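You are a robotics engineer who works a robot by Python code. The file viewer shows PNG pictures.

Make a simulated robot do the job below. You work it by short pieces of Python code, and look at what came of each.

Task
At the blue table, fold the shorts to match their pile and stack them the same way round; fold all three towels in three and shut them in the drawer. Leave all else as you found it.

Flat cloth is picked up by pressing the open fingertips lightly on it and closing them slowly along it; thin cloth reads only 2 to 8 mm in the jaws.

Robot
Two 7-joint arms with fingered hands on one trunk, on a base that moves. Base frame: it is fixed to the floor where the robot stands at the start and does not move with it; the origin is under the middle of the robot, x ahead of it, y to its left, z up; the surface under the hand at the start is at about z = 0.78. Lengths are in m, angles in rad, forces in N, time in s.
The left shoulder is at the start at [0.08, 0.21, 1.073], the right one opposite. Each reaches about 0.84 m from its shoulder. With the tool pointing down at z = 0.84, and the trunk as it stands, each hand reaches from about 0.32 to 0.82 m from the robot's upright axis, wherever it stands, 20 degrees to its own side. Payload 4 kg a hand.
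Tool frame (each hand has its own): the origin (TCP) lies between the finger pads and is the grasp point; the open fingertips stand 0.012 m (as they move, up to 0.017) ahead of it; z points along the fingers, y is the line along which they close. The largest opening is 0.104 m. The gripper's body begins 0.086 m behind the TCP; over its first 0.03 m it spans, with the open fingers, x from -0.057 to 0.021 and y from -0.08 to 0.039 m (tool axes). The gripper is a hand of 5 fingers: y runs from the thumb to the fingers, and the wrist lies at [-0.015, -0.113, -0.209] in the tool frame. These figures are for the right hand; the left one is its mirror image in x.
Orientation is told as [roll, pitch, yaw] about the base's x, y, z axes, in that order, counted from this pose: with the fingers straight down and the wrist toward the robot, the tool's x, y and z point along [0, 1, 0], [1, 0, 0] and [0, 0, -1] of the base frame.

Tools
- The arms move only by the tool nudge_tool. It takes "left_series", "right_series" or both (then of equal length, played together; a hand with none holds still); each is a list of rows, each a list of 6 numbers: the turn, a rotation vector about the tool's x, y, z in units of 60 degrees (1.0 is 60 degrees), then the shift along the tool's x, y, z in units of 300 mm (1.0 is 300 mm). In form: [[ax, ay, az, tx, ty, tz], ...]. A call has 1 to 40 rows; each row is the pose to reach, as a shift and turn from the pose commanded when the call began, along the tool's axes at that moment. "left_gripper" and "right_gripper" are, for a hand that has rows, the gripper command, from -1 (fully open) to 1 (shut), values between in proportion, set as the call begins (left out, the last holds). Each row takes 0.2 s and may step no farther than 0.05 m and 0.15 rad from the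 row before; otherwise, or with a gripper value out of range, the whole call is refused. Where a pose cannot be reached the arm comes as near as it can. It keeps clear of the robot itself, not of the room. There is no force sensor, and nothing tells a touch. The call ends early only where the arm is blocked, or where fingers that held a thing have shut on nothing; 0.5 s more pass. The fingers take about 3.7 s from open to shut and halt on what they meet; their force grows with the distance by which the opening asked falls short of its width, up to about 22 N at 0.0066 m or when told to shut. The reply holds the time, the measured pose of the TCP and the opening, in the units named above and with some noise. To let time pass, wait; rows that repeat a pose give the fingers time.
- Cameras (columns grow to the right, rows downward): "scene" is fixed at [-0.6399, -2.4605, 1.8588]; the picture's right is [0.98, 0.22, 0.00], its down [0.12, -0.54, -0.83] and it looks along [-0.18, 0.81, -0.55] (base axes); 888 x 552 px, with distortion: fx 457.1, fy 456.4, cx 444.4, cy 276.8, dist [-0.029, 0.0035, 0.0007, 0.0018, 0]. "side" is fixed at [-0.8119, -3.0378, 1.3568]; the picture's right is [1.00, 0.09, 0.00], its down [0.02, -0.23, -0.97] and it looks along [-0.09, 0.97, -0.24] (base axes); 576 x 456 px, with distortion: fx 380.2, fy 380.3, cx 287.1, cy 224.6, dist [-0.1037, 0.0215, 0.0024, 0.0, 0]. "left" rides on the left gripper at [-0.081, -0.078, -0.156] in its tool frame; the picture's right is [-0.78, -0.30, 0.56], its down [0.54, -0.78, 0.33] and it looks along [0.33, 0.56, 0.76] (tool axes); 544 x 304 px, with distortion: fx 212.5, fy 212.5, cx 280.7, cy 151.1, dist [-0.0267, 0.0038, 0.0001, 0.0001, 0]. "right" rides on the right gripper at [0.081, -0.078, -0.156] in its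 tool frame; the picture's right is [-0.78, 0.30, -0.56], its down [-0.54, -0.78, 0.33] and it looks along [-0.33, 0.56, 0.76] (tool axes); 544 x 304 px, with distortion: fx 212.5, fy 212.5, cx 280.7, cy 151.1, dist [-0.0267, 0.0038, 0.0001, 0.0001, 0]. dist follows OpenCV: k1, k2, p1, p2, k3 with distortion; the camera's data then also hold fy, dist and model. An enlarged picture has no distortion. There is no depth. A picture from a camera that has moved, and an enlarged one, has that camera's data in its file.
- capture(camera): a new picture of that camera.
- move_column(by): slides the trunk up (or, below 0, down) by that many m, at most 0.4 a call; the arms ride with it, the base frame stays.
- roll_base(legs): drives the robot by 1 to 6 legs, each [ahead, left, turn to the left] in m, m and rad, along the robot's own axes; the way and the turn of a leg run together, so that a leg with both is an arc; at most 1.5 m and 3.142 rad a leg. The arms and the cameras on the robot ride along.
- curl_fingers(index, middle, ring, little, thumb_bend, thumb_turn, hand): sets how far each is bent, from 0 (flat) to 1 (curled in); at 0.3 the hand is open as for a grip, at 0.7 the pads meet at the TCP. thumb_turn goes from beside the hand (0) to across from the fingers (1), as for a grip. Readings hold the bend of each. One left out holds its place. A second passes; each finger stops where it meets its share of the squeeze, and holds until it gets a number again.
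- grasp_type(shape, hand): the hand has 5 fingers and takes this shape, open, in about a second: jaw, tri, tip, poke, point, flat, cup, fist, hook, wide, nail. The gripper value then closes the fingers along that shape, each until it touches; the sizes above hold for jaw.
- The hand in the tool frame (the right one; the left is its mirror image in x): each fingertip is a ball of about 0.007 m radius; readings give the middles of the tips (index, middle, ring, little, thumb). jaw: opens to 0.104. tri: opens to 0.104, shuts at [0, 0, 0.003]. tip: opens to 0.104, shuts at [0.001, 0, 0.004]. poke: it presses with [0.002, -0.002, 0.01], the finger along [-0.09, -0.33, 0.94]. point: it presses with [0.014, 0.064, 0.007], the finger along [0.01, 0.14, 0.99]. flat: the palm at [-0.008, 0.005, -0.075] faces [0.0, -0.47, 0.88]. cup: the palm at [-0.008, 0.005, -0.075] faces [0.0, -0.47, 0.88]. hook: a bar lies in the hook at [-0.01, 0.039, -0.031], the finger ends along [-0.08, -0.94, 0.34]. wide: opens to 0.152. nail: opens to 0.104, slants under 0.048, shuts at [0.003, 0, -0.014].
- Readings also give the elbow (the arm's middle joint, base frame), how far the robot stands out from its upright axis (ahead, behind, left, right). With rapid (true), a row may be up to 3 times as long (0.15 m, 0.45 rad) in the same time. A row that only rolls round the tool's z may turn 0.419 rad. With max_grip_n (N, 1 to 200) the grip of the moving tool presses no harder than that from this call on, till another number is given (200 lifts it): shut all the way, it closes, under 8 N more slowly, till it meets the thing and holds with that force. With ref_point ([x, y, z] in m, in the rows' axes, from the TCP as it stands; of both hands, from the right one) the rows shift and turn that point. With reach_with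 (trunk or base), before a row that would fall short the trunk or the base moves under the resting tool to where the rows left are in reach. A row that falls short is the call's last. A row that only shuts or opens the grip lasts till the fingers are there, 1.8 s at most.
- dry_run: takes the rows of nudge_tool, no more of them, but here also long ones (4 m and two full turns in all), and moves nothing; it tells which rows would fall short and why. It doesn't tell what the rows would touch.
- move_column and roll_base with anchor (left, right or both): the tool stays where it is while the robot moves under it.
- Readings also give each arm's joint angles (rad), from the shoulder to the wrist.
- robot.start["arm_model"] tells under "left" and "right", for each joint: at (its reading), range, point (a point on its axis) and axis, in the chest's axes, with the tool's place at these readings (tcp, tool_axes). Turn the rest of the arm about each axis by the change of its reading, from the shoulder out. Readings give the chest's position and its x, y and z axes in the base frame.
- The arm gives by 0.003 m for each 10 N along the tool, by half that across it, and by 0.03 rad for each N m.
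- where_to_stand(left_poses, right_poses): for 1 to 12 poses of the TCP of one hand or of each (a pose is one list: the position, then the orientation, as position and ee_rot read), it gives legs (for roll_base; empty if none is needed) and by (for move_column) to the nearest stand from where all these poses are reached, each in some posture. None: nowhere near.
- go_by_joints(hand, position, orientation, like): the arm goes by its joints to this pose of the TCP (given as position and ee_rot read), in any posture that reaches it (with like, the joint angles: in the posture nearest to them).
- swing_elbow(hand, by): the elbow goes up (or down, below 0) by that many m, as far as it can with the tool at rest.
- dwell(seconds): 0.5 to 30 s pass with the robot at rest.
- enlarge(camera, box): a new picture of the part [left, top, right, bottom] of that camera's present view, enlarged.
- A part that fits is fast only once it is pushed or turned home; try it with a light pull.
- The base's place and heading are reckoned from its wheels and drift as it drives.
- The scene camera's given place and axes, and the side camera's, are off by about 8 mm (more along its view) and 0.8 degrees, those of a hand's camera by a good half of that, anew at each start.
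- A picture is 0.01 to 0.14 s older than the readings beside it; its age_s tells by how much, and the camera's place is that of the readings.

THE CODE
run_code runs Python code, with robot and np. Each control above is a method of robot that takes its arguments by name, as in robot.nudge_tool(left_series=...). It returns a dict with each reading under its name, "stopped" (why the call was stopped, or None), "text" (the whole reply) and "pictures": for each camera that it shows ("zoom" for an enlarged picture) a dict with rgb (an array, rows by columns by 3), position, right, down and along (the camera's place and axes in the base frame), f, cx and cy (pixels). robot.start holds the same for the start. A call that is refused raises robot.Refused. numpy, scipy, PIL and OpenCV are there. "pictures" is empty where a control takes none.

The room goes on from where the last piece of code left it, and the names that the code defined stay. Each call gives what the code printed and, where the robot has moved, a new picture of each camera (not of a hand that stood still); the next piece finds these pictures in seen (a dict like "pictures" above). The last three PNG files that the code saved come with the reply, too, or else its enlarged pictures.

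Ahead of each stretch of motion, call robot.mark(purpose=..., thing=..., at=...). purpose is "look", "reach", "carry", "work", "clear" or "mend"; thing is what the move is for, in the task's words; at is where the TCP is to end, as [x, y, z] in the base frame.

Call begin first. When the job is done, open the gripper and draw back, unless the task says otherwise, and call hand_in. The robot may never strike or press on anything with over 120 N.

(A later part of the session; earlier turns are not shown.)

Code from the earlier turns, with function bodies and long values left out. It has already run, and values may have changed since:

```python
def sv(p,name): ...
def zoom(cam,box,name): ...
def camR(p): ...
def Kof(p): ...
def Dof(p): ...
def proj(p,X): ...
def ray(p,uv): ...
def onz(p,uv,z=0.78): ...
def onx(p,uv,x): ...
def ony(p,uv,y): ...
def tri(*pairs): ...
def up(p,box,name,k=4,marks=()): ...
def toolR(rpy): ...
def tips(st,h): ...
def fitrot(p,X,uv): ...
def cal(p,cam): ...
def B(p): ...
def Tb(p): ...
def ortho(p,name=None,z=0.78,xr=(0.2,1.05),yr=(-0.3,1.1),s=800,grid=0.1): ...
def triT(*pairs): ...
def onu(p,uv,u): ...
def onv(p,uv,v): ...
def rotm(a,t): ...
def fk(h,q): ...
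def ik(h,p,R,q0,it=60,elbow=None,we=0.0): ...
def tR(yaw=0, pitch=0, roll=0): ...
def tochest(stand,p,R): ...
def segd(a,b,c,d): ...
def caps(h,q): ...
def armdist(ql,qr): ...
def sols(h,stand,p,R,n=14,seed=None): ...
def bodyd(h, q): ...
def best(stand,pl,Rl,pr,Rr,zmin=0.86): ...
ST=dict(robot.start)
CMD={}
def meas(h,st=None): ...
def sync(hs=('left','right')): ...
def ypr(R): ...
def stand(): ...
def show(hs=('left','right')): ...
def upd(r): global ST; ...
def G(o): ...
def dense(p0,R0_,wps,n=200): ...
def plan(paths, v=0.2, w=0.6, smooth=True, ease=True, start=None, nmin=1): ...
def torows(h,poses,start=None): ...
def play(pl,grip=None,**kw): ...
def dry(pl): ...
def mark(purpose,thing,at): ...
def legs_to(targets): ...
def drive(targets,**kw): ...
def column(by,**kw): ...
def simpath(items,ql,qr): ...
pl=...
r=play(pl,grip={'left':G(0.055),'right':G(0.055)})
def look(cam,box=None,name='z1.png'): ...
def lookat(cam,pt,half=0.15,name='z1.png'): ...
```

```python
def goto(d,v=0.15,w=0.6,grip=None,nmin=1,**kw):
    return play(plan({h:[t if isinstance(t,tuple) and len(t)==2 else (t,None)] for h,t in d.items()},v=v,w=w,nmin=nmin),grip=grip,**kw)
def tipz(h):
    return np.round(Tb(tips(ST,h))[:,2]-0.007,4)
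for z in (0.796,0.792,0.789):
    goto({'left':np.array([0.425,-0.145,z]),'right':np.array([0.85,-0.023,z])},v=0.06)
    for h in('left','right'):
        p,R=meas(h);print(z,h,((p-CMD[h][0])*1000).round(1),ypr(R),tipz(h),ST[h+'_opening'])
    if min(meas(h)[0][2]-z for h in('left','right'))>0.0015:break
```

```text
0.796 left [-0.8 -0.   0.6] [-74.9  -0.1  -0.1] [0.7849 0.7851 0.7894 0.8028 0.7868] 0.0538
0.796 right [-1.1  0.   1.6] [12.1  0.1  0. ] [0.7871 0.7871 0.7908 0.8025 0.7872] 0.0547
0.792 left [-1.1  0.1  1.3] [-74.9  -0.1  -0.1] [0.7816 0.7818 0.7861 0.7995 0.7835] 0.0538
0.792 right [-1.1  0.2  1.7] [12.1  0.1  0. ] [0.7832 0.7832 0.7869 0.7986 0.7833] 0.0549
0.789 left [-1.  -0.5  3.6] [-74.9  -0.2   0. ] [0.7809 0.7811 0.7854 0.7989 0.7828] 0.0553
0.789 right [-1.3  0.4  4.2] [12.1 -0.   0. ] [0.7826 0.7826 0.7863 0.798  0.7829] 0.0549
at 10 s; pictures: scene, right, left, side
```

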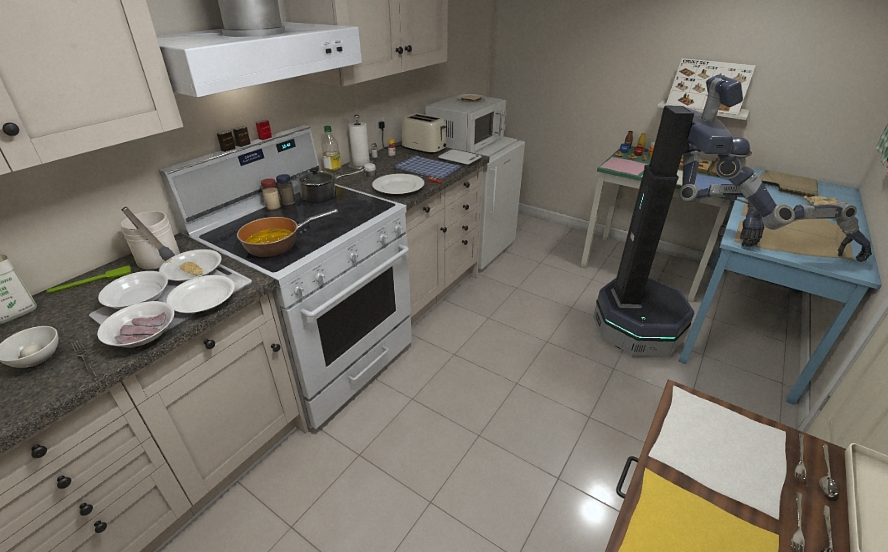

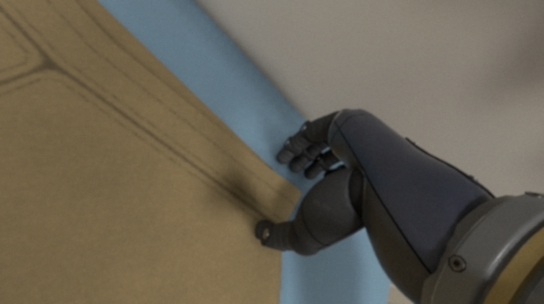

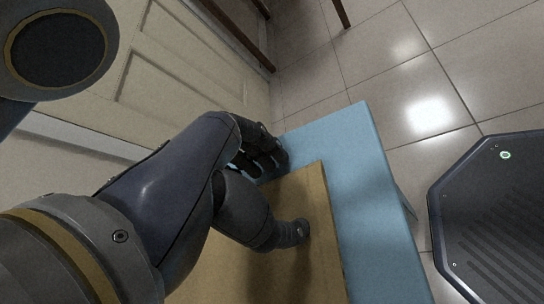

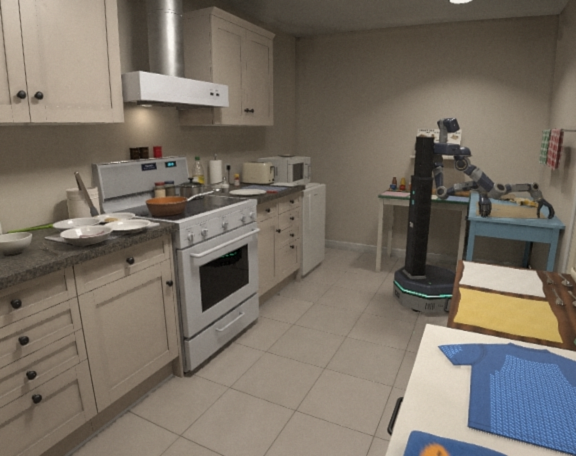

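```python
def hold(hs,n,dz=0.0,grip=None,**kw):
    pl={h:[(CMD[h][0]+[0,0,dz*min(1,(i+1)/2)],CMD[h][1]) for i in range(n)] for h in hs}
    return play(pl,grip=grip,**kw)
mark('work','shorts',(0.425,-0.145,0.791))
r=hold(['left','right'],12,dz=0.0015,grip={'left':1,'right':1})
show();print(ST['left_fingertips'],ST['right_fingertips'])
lookat('left',CMD['left'][0],0.08,'z1.png');lookat('right',CMD['right'][0],0.08,'z2.png');lookat('scene',(0.62,0.05,0.85),0.42,'z3.png');
```

```text
left [ 0.4247 -0.1448  0.7934] [-75.   -0.    0.1] err [-0.3  0.2  2.9] open 0.0 elbow [0.127 0.01  0.903] q [-1.48  0.64  0.73  1.37  0.15 -1.54 -1.06]
right [ 0.8483 -0.0223  0.7935] [12.1 -0.1  0.1] err [-1.7  0.7  3. ] open 0.0 elbow [ 0.505 -0.248  0.984] q [ 0.67  1.01 -1.02  0.91  0.51 -1.01  0.5 ]
stand [ 0.083 -0.068 32.39   1.152] t 15.0 stopped None
[[-0.0067, -0.0019, 0.0024], [0.0091, 0.0022, 0.0033], [0.0267, -0.0003, 0.0005], [0.0433, 0.0015, -0.0115], [0.0019, -0.0149, 0.0035]] [[0.0058, -0.0019, 0.0035], [-0.0115, -0.0015, 0.0036], [-0.0259, -0.0008, -0.0003], [-0.0416, 0.0007, -0.0131], [0.0015, -0.0172, 0.0034]]
at 15 s; pictures: scene, right, left, side, z1.png, z2.png, z3.png
```

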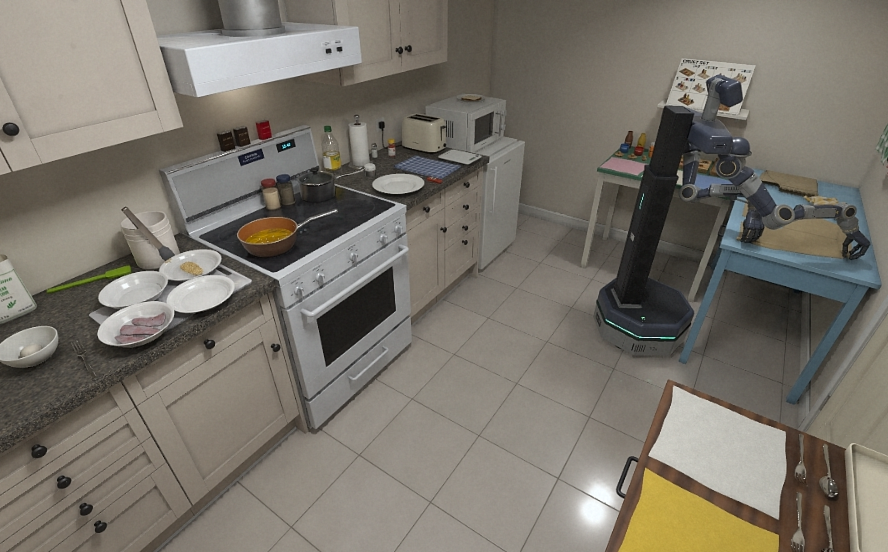

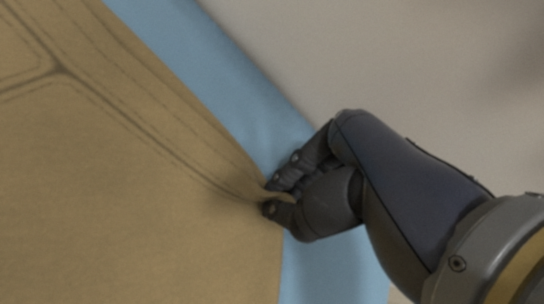

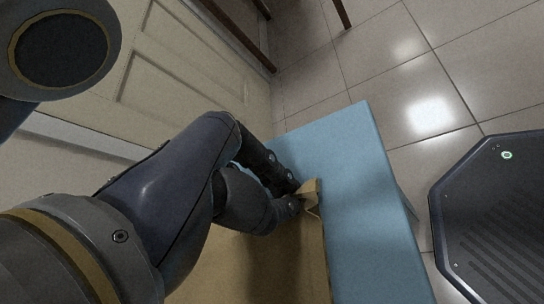

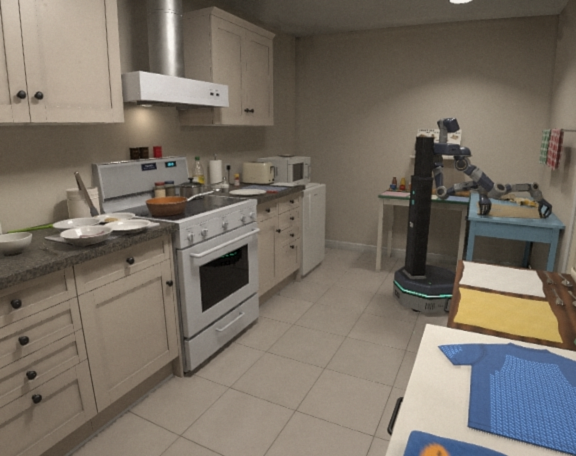

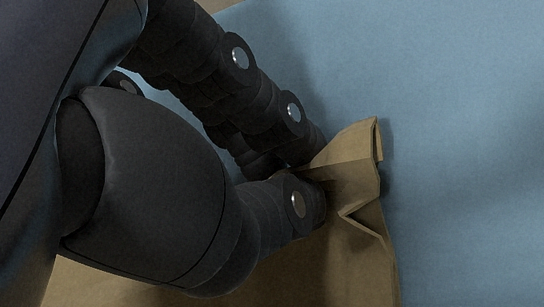

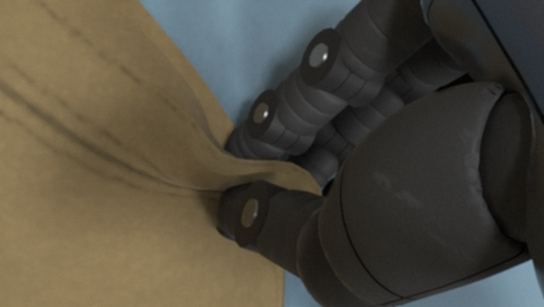

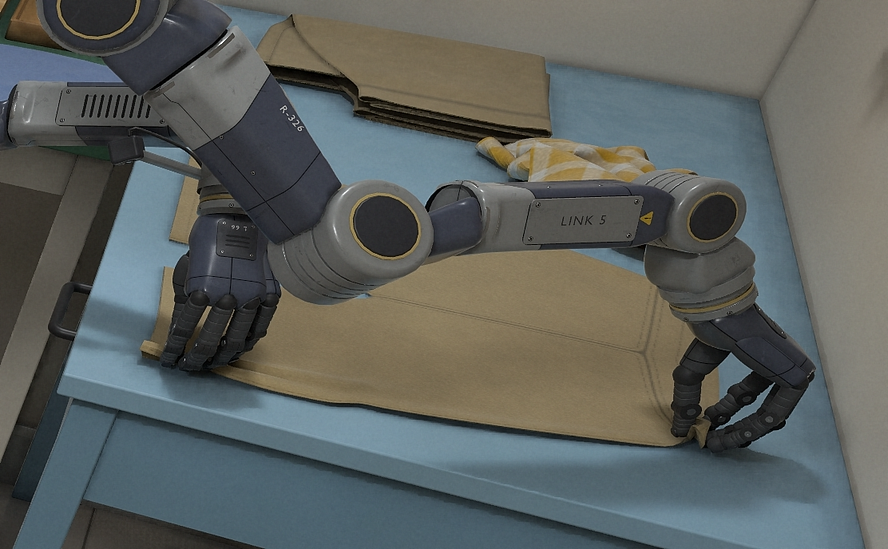

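```python
mark('work','shorts',(0.42,0.40,0.81))
pl=plan({'left':[((0.423,-0.125,0.825),tR(-75)),((0.418,-0.06,0.90),tR(-75)),((0.412,0.03,0.965),tR(-72))],
         'right':[((0.843,-0.012,0.815),tR(12)),((0.83,0.015,0.86),tR(12)),((0.82,0.05,0.90),tR(14))]},v=0.15)
print(dry(pl))
r=play(pl);show()
lookat('scene',(0.62,0.1,0.87),0.42,'z1.png');lookat('side',(0.62,0.1,0.87),0.42,'z2.png');
```

```text
every row is in reach
left fingertips at the last pose, as now bent (base frame): [[0.386, -0.121, 0.962], [0.402, -0.125, 0.961], [0.42, -0.124, 0.965], [0.436, -0.127, 0.978], [0.396, -0.108, 0.962]]
right fingertips at the last pose, as now bent (base frame): [[0.779, -0.247, 0.898], [0.777, -0.265, 0.898], [0.776, -0.28, 0.901], [0.776, -0.295, 0.914], [0.764, -0.25, 0.898]]
left [0.411  0.0303 0.9659] [-72.2  -0.   -0.2] err [-1.   0.3  0.9] open 0.0 elbow [0.229 0.196 0.926] q [-0.37  0.78 -0.29  1.76  0.92 -2.01 -0.59]
right [0.8192 0.0502 0.901 ] [14.  -0.1  0. ] err [-0.8  0.2  1. ] open 0.0 elbow [ 0.532 -0.219  1.026] q [ 0.56  1.17 -0.99  1.06  0.55 -1.29  0.61]
stand [ 0.083 -0.068 32.39   1.152] t 17.7 stopped None
at 18 s; pictures: scene, right, left, side, z1.png, z2.png
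```

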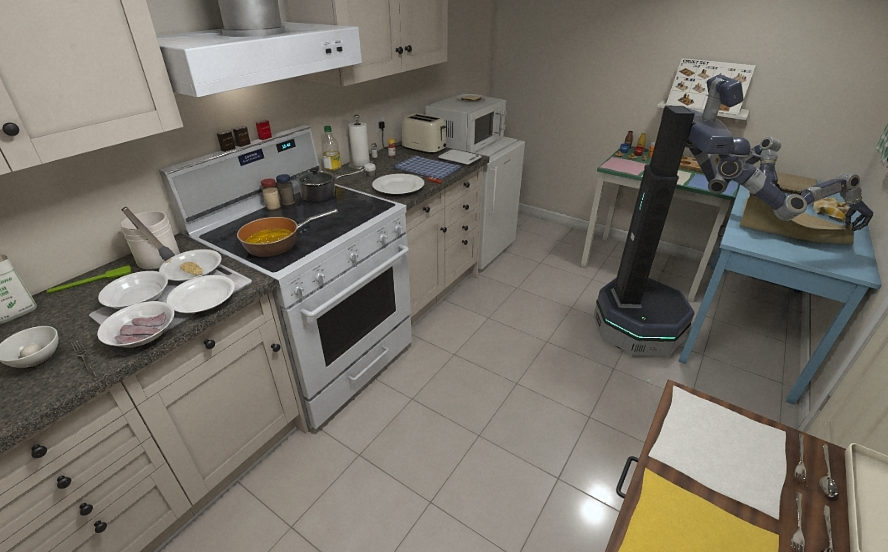

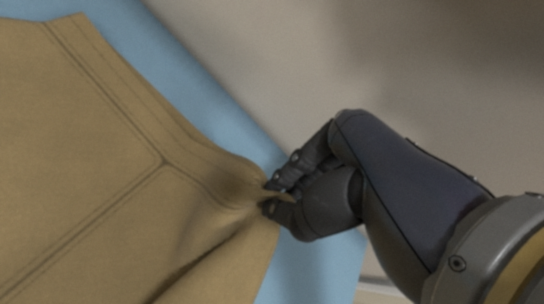

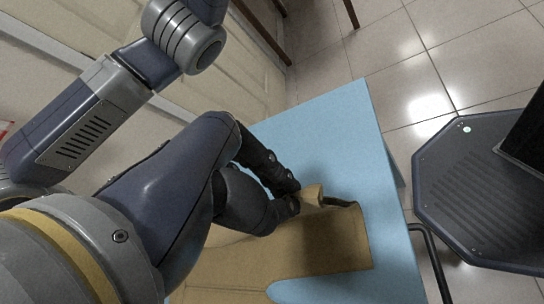

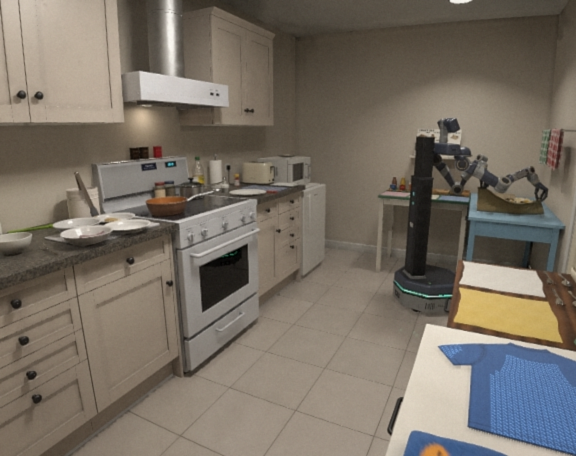

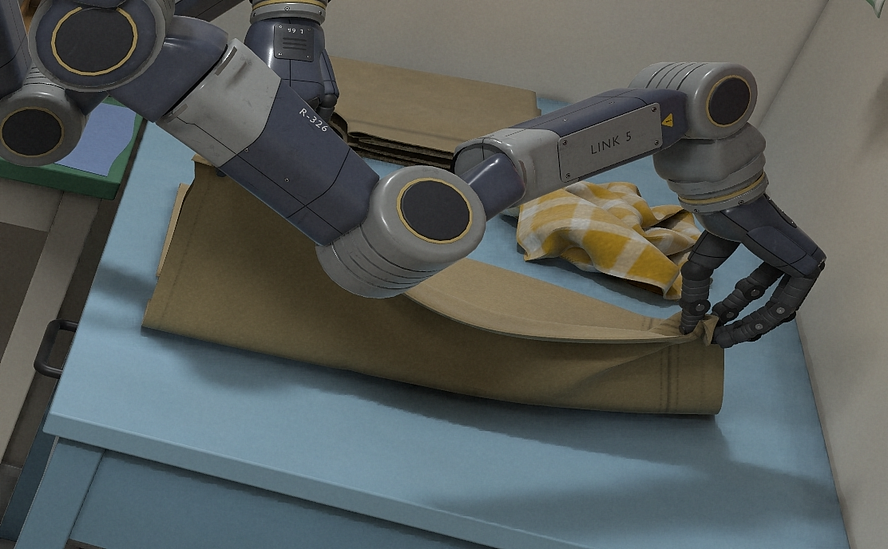

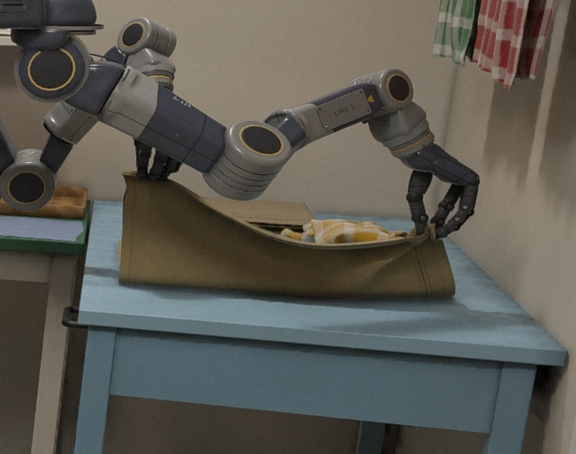

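```python
r=drive([(0.10,0.11,32.4)]);show()
lookat('scene',(0.62,0.2,0.87),0.42,'z1.png')
pl=plan({'left':[((0.422,0.31,0.90),tR(-68,8)),((0.42,0.385,0.825),tR(-62,22))],
         'right':[((0.836,0.27,0.86),tR(18,3,-8)),((0.835,0.30,0.822),tR(22,8,-20))]},v=0.12)
print(dry(pl))
```

```text
left [0.4316 0.2062 0.9653] [-72.   -0.   -0.2] err [0. 0. 0.] open 0.0 elbow [0.249 0.371 0.926] q [-0.37  0.78 -0.29  1.76  0.92 -2.01 -0.59]
right [0.8397 0.2271 0.901 ] [14.2 -0.   0. ] err [0. 0. 0.] open 0.0 elbow [ 0.553 -0.043  1.026] q [ 0.56  1.17 -0.99  1.06  0.55 -1.29  0.61]
stand [ 0.104  0.108 32.39   1.152] t 20.4 stopped None
every row is in reach
left fingertips at the last pose, as now bent (base frame): [[0.525, 0.203, 0.822], [0.541, 0.202, 0.822], [0.559, 0.207, 0.824], [0.574, 0.212, 0.837], [0.533, 0.217, 0.816]]
right fingertips at the last pose, as now bent (base frame): [[0.887, -0.021, 0.816], [0.885, -0.039, 0.823], [0.885, -0.052, 0.831], [0.885, -0.062, 0.848], [0.871, -0.027, 0.816]]
at 22 s; pictures: scene, right, left, side, z1.png
```

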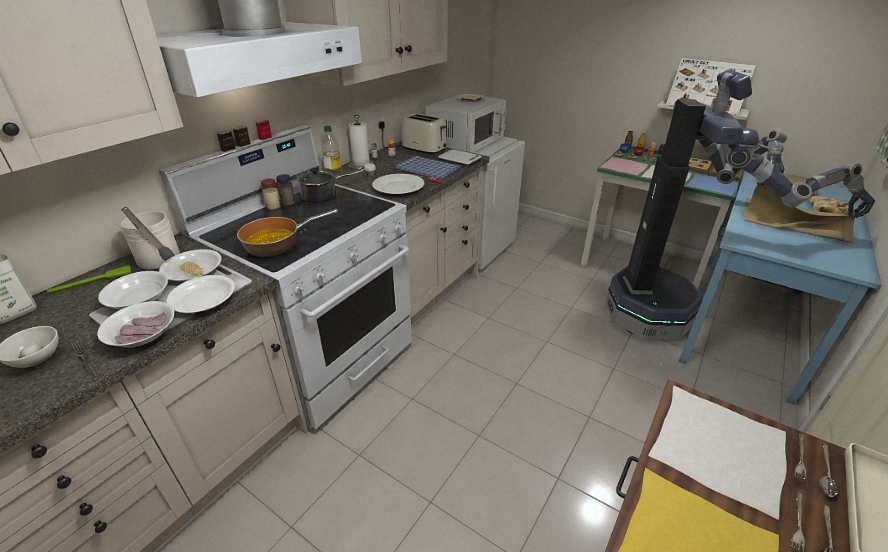

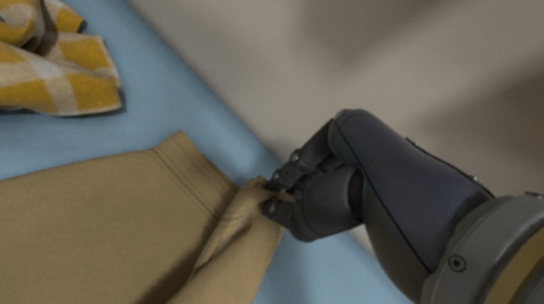

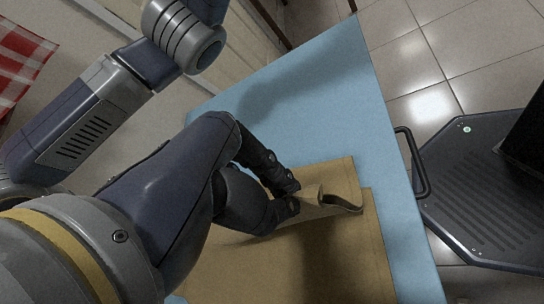

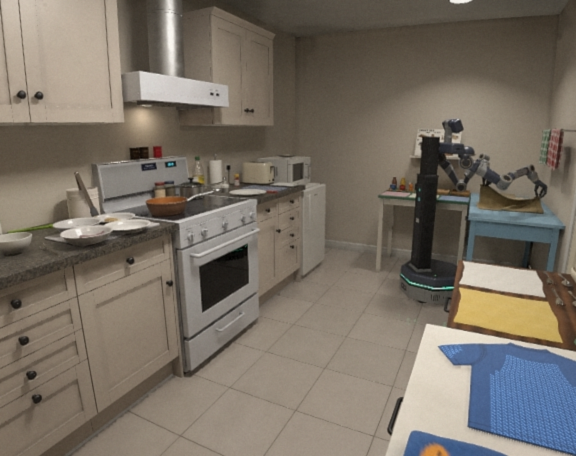

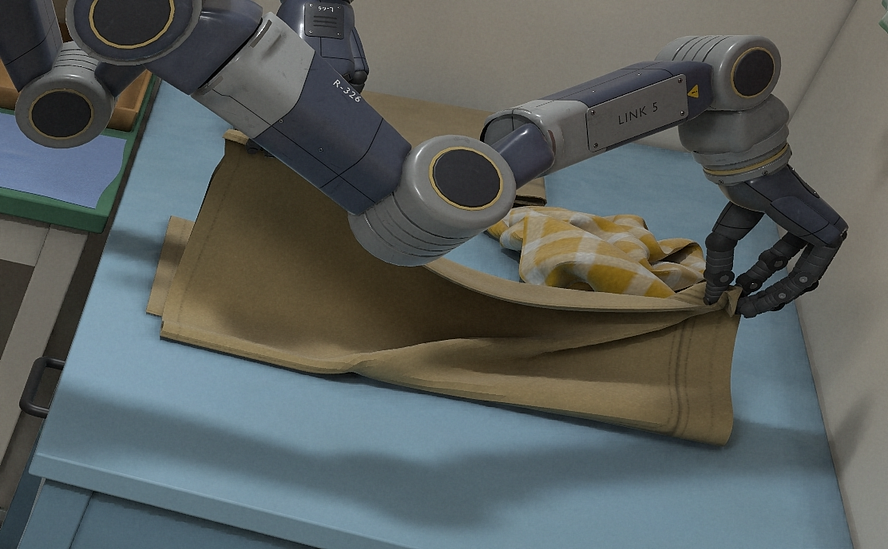

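```python
pl=plan({'left':[((0.408,0.30,0.915),tR(-68,8)),((0.412,0.385,0.828),tR(-64,22))],
         'right':[((0.838,0.265,0.87),tR(18,3,-8)),((0.837,0.30,0.824),tR(22,8,-20))]},v=0.12)
r=play(pl);show()
Zx=lookat('scene',(0.62,0.28,0.82),0.36,'z1.png')
ortho(look('right',name=None),'o2.png',z=0.787,xr=(0.55,1.0),yr=(0.05,0.55),s=1500,grid=0.05)
ortho(look('left',name=None),'o3.png',z=0.787,xr=(0.3,0.75),yr=(0.05,0.55),s=1500,grid=0.05);
```

```text
left [0.4121 0.3857 0.8277] [-64.1  22.1  -0.2] err [ 0.1  0.7 -0.3] open 0.0 elbow [0.104 0.413 0.868] q [ 0.43  0.39 -0.42  1.53  1.24 -1.81 -1.35]
right [0.8364 0.3008 0.8241] [ 21.8   8.  -19.8] err [-0.6  0.8  0.1] open 0.0 elbow [0.543 0.033 1.018] q [ 0.26  1.13 -1.2   0.8   0.21 -1.12  0.77]
stand [ 0.104  0.107 32.39   1.153] t 24.2 stopped None
at 24 s; pictures: scene, right, left, side, z1.png, o2.png, o3.png
```

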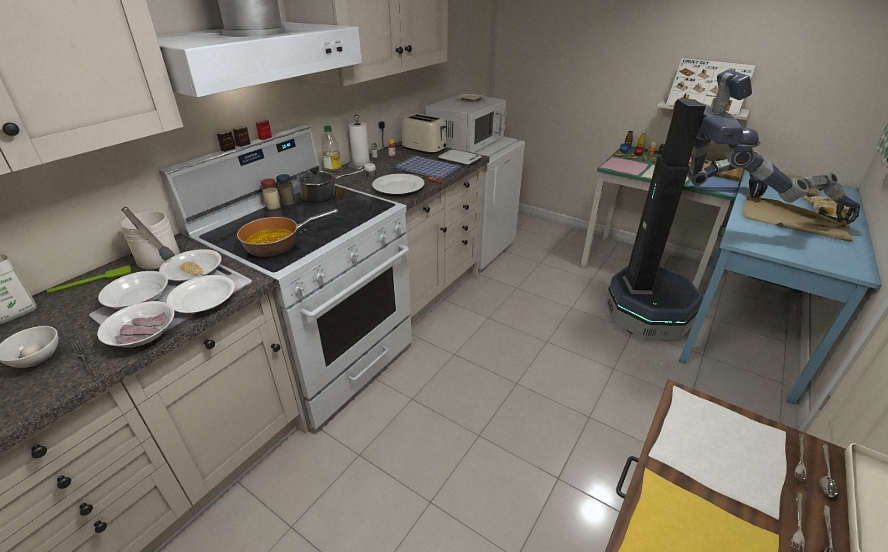

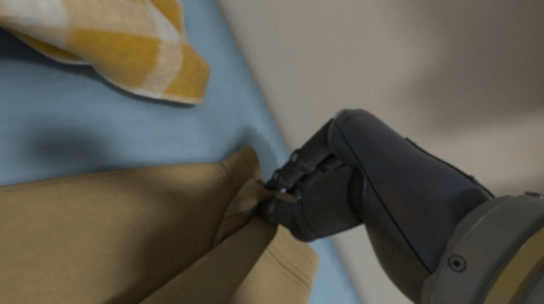

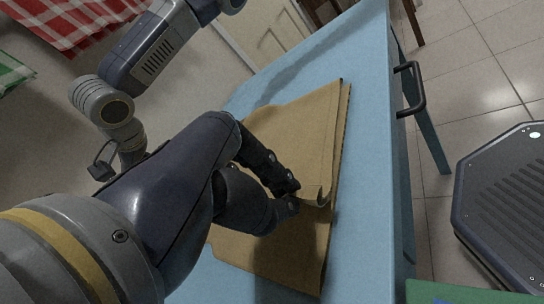

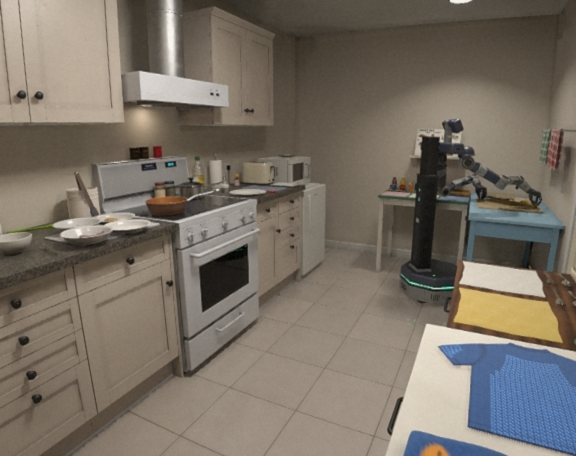

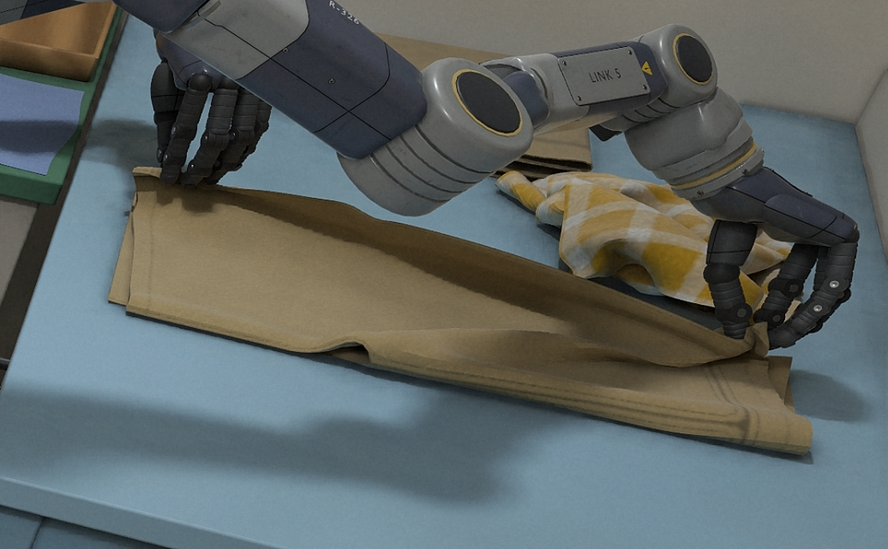

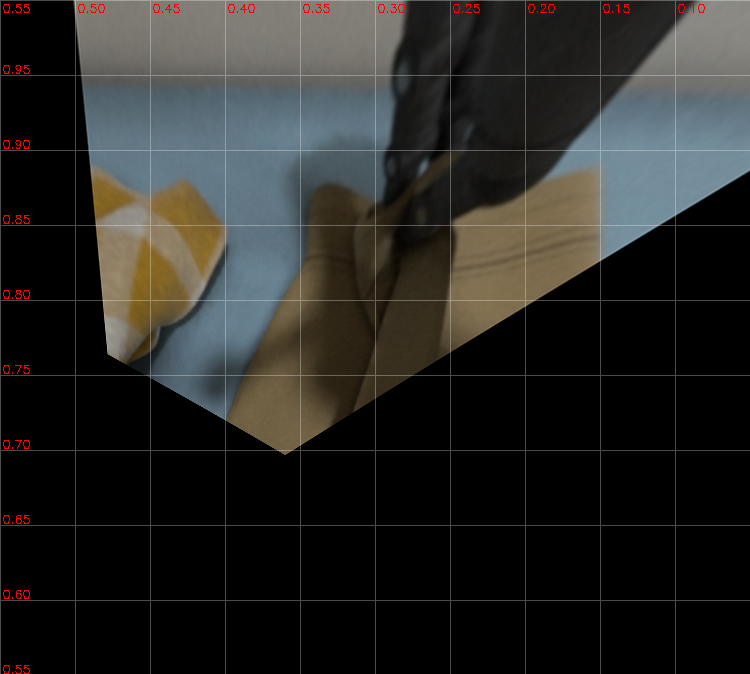

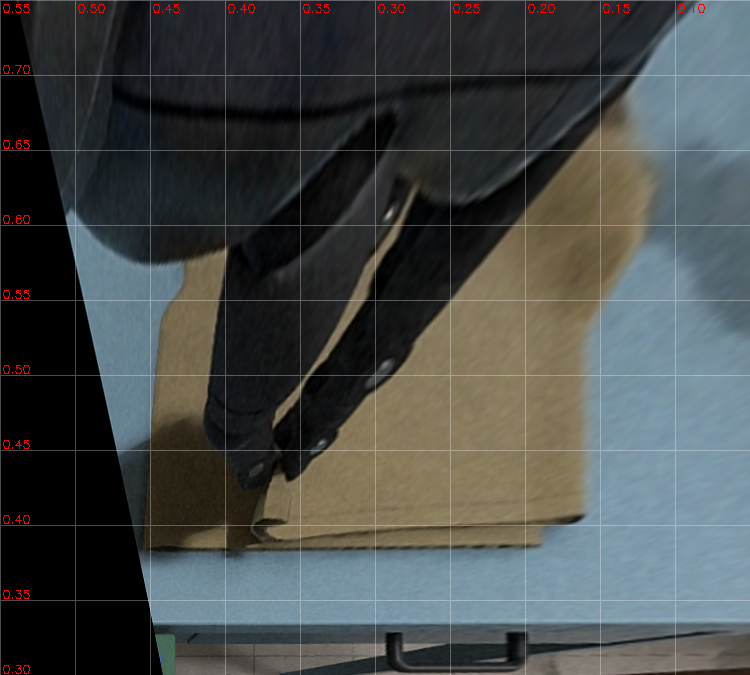

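```python
pl=plan({'left':[((0.408,0.418,0.812),tR(-68,38))],
         'right':[((0.839,0.318,0.812),tR(20,12,-38))]},v=0.08,w=0.4)
print(dry(pl))
q,e=ik('right',*tochest(stand(),*pl['right'][-1]),ST['right_joint angles']);print(q.round(2),e)
q,e=ik('left',*tochest(stand(),*pl['left'][-1]),ST['left_joint angles']);print(q.round(2),e,fk('left',q)[2][3][2]+stand()[3])
def handpts(h,p,R):
    s=1 if h=='right' else -1
    return {k:(p+R@(np.array(v)*[s,1,1])).round(3) for k,v in dict(cam=[0.081,-0.078,-0.156],wrist=[-0.015,-0.113,-0.209],thumbbase=[0,-0.07,-0.086],knuck=[-0.017,0.05,-0.07]).items()}
print(handpts('left',*pl['left'][-1]),handpts('right',*pl['right'][-1]))
```

```text
every row is in reach
left fingertips at the last pose, as now bent (base frame): [[0.526, 0.238, 0.809], [0.542, 0.234, 0.81], [0.561, 0.239, 0.812], [0.576, 0.245, 0.822], [0.535, 0.249, 0.8]]
right fingertips at the last pose, as now bent (base frame): [[0.898, -0.008, 0.805], [0.894, -0.023, 0.816], [0.892, -0.033, 0.828], [0.89, -0.036, 0.847], [0.881, -0.011, 0.805]]
[-0.1   1.19 -1.28  0.3   0.06 -1.13  0.9 ] 0.00023897038894713808
[ 0.47  0.47 -0.35  1.16  1.46 -1.9  -1.62] 4.984087005031027e-06 0.8764070626403522
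{'cam': array([0.274, 0.534, 0.887]), 'wrist': array([0.34 , 0.625, 0.907]), 'thumbbase': array([0.368, 0.518, 0.837]), 'knuck': array([0.422, 0.428, 0.898])} {'cam': array([0.698, 0.437, 0.867]), 'wrist': array([0.661, 0.378, 0.959]), 'thumbbase': array([0.743, 0.34 , 0.864]), 'knuck': array([0.862, 0.358, 0.887])}
at 24 s; pictures: scene, side
```

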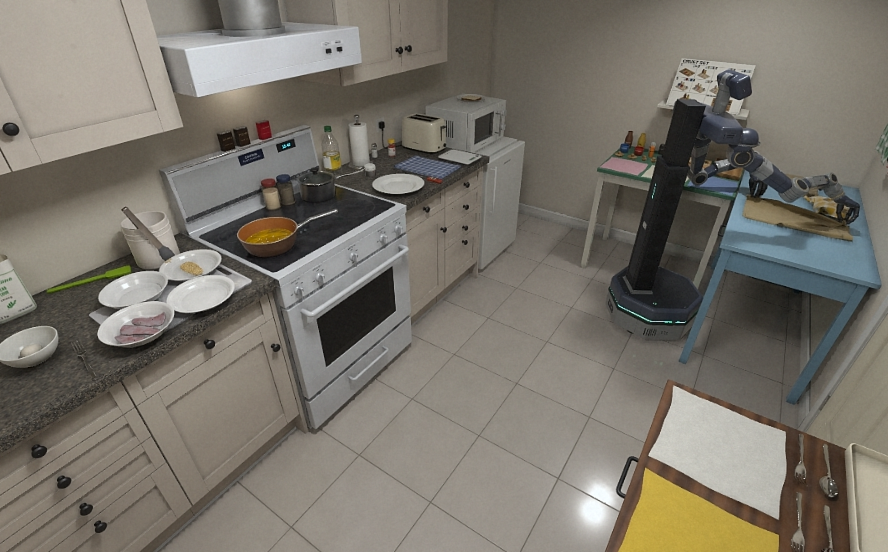

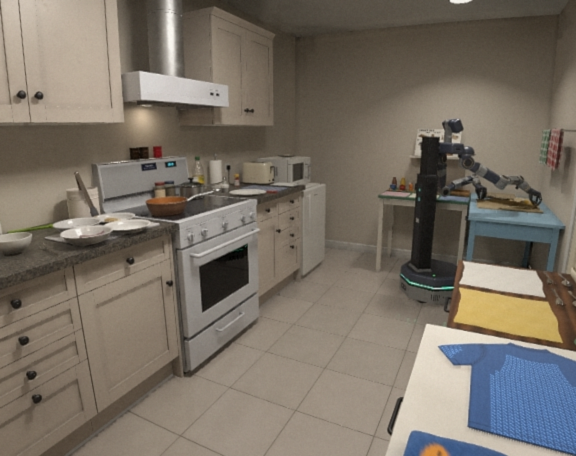

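```python
pl=plan({'left':[((0.408,0.416,0.813),tR(-68,33))],
         'right':[((0.839,0.316,0.812),tR(20,10,-36))]},v=0.08,w=0.4)
r=play(pl);show()
Zx=lookat('scene',(0.62,0.28,0.82),0.36,'z1.png')
ortho(look('right',name=None),'o2.png',z=0.787,xr=(0.55,1.0),yr=(0.05,0.55),s=1500,grid=0.05)
ortho(look('left',name=None),'o3.png',z=0.787,xr=(0.3,0.75),yr=(0.05,0.55),s=1500,grid=0.05);
```

```text
left [0.4083 0.4169 0.8124] [-68.2  33.2   0.3] err [ 0.3  0.9 -0.6] open 0.0 elbow [0.11  0.429 0.875] q [ 0.46  0.46 -0.36  1.25  1.4  -1.89 -1.58]
right [0.8379 0.3182 0.8125] [ 19.6   9.9 -36. ] err [-1.1  2.2  0.5] open 0.0 elbow [0.516 0.12  1.037] q [-0.07  1.19 -1.26  0.35  0.09 -1.15  0.86]
stand [ 0.104  0.107 32.39   1.153] t 25.8 stopped None
at 26 s; pictures: scene, right, left, side, z1.png, o2.png, o3.png
```

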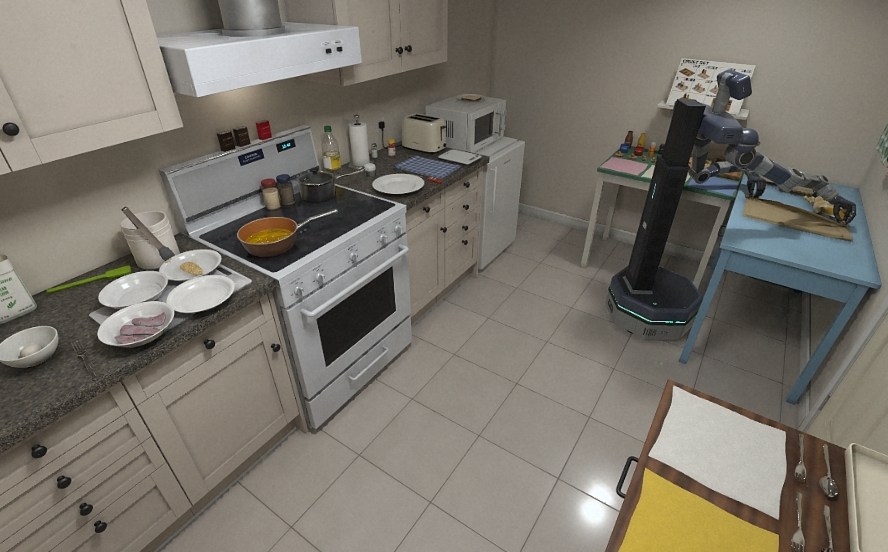

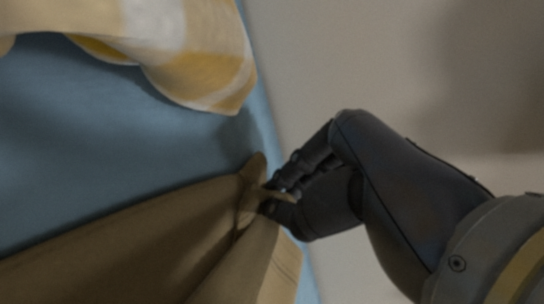

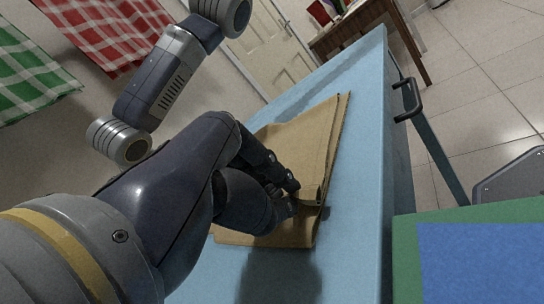

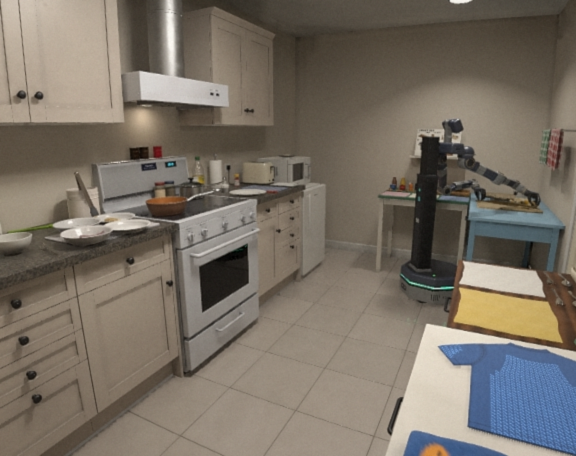

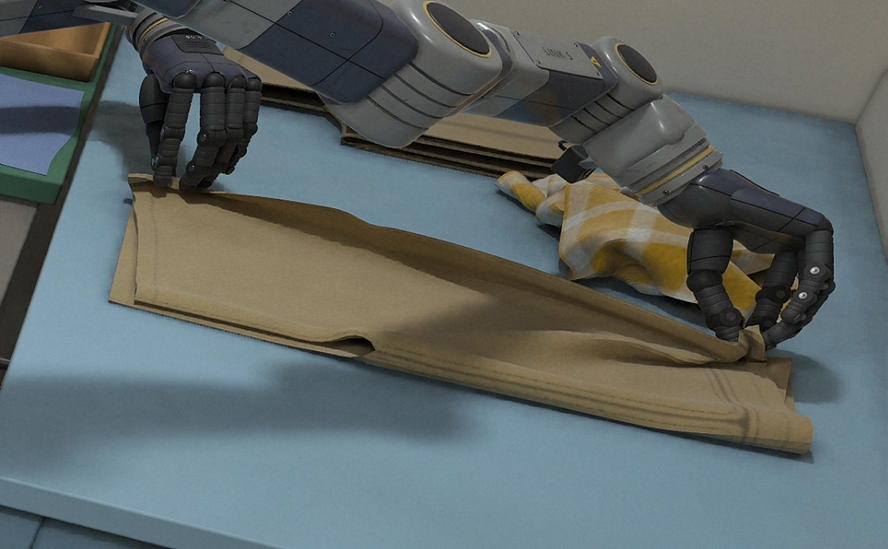

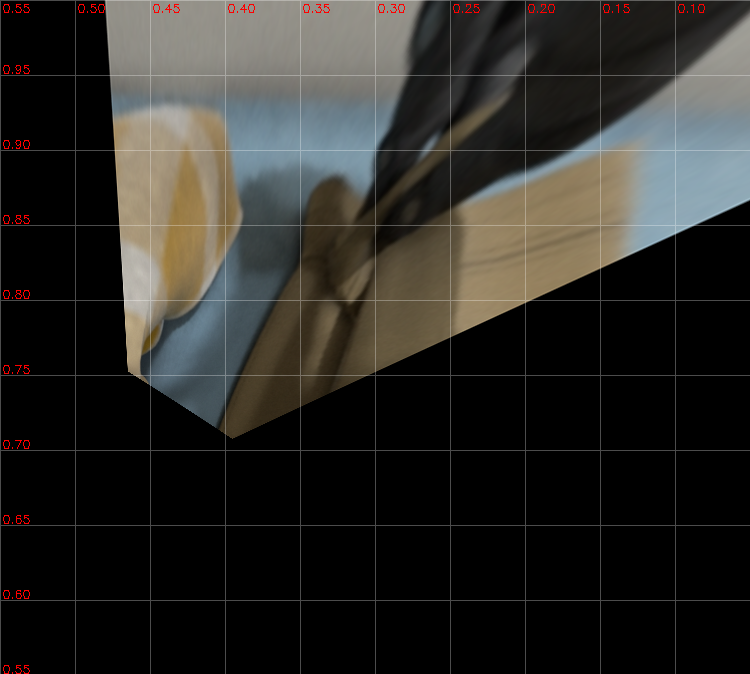

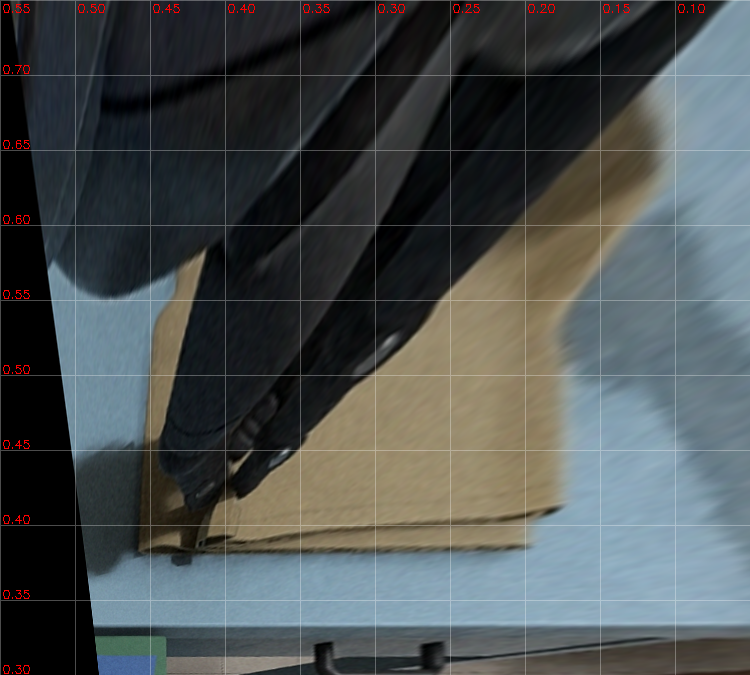

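```python
mark('clear','shorts',(0.41,0.45,0.83))
pl={'left':[(CMD['left'][0]+np.array([0,0.002,0.0015])*(i+1),CMD['left'][1]) for i in range(7)],
    'right':[(CMD['right'][0]+np.array([0,0.001,0.0005])*(i+1),CMD['right'][1]) for i in range(7)]}
r=play(pl,grip={'left':G(0.04),'right':G(0.045)});show()
Zx=lookat('scene',(0.62,0.28,0.82),0.36,'z1.png')
lookat('left',CMD['left'][0],0.1,'z2.png');lookat('right',CMD['right'][0],0.12,'z3.png');
```

```text
left [0.4081 0.4303 0.8227] [-68.   33.    0.1] err [ 0.1  0.3 -0.8] open 0.0397 elbow [0.115 0.439 0.879] q [ 0.48  0.49 -0.35  1.24  1.41 -1.92 -1.56]
right [0.8392 0.3221 0.8153] [ 19.7  10.  -35.9] err [ 0.2 -0.9 -0.2] open 0.0446 elbow [0.514 0.125 1.039] q [-0.09  1.2  -1.26  0.33  0.09 -1.14  0.85]
stand [ 0.104  0.107 32.39   1.153] t 28.6 stopped None
at 29 s; pictures: scene, right, left, side, z1.png, z2.png, z3.png
```

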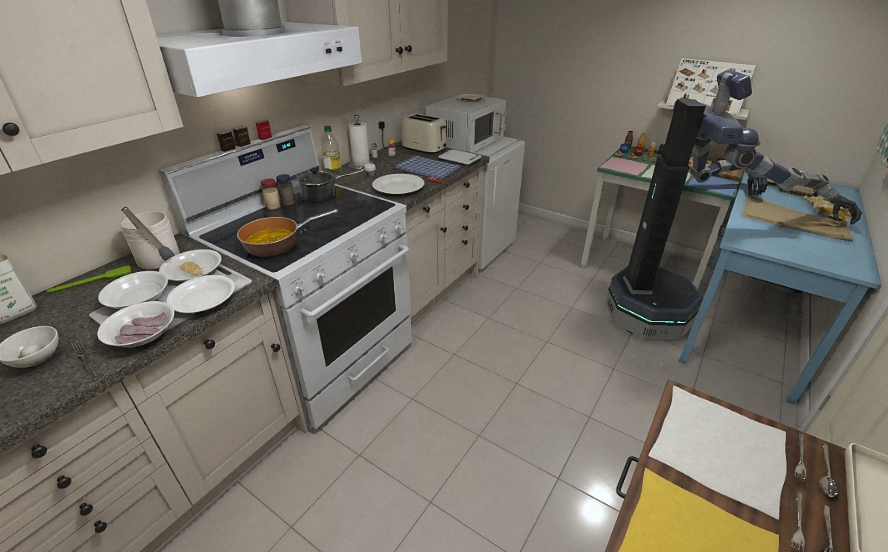

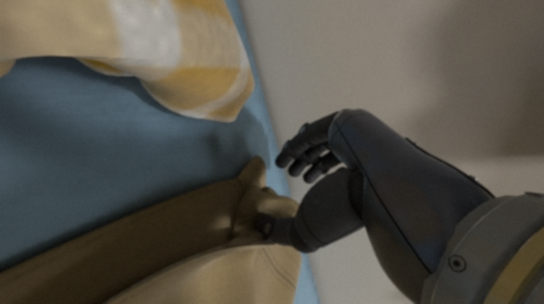

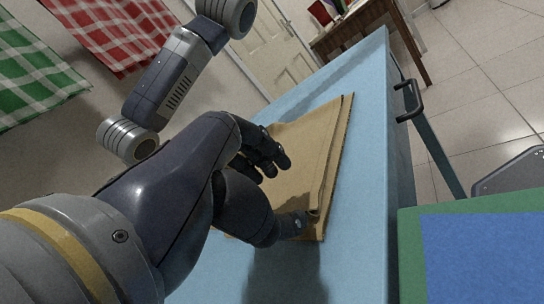

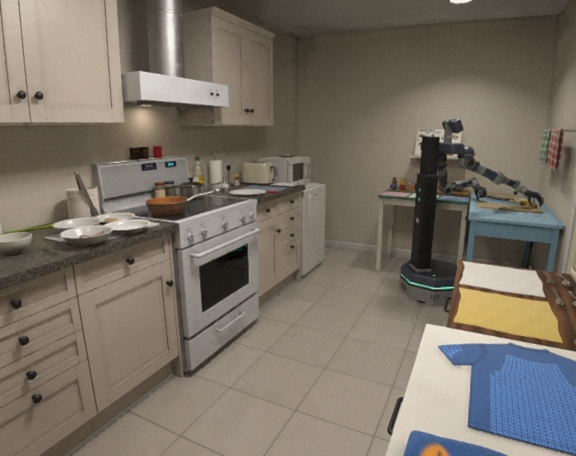

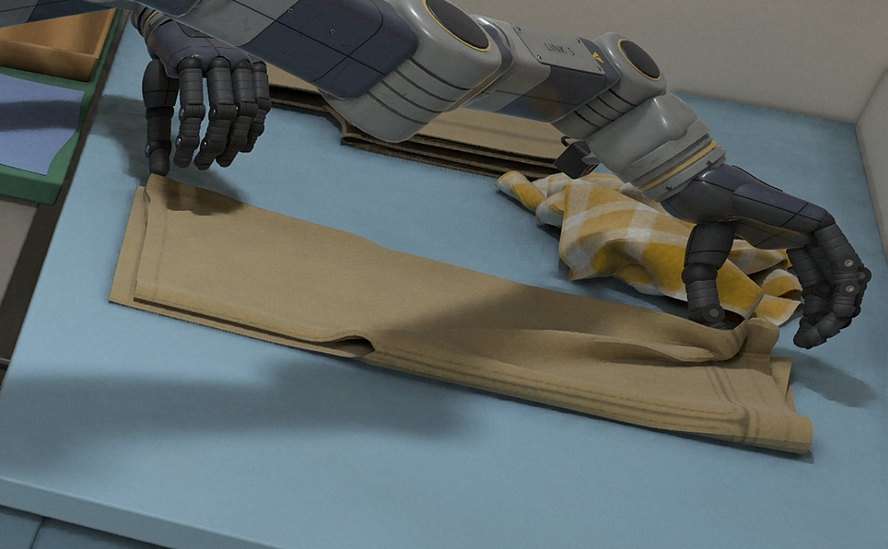

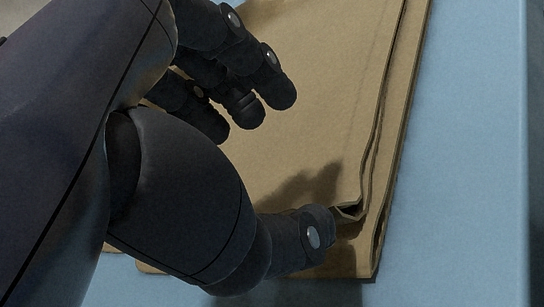

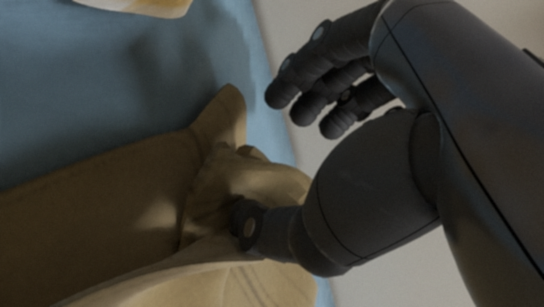

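```python
pl=plan({'left':[((0.402,0.465,0.835),tR(-66,30)),((0.40,0.47,0.88),tR(-50,15)),((0.40,0.44,0.90),tR(-25,0))],
         'right':[((0.822,0.352,0.835),tR(20,10,-28)),((0.77,0.33,0.89),tR(20,5,-12)),((0.62,0.22,0.91),tR(20,0,0))]},v=0.18)
print(dry(pl))
r=play(pl,grip={'left':G(0.06),'right':G(0.06)});show()
Zx=lookat('scene',(0.62,0.28,0.82),0.36,'z1.png')
ortho(look('right',name=None),'o2.png',z=0.789,xr=(0.3,1.0),yr=(0.05,0.55),s=1200,grid=0.05)
ortho(look('left',name=None),'o3.png',z=0.789,xr=(0.3,1.0),yr=(0.05,0.55),s=1200,grid=0.05);
```

```text
every row is in reach
left fingertips at the last pose, as now bent (base frame): [[0.548, 0.239, 0.896], [0.56, 0.251, 0.896], [0.573, 0.262, 0.9], [0.584, 0.271, 0.912], [0.514, 0.283, 0.897]]
right fingertips at the last pose, as now bent (base frame): [[0.688, -0.017, 0.906], [0.687, -0.034, 0.906], [0.687, -0.05, 0.91], [0.688, -0.066, 0.922], [0.628, -0.021, 0.907]]
left [0.4002 0.4398 0.8998] [-25.1   0.4   0.1] err [ 0.2 -0.2 -0.2] open 0.0587 elbow [0.11  0.445 0.882] q [ 0.51  0.5  -0.55  1.96  0.81 -1.83 -0.52]
right [0.62   0.2199 0.9095] [19.9 -0.   0. ] err [ 0.  -0.1 -0.5] open 0.0591 elbow [ 0.498 -0.083  0.953] q [ 0.73  0.87 -1.15  1.94  0.38 -1.75  0.87]
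stand [ 0.104  0.107 32.39   1.153] t 31.9 stopped None
at 32 s; pictures: scene, right, left, side, z1.png, o2.png, o3.png
```

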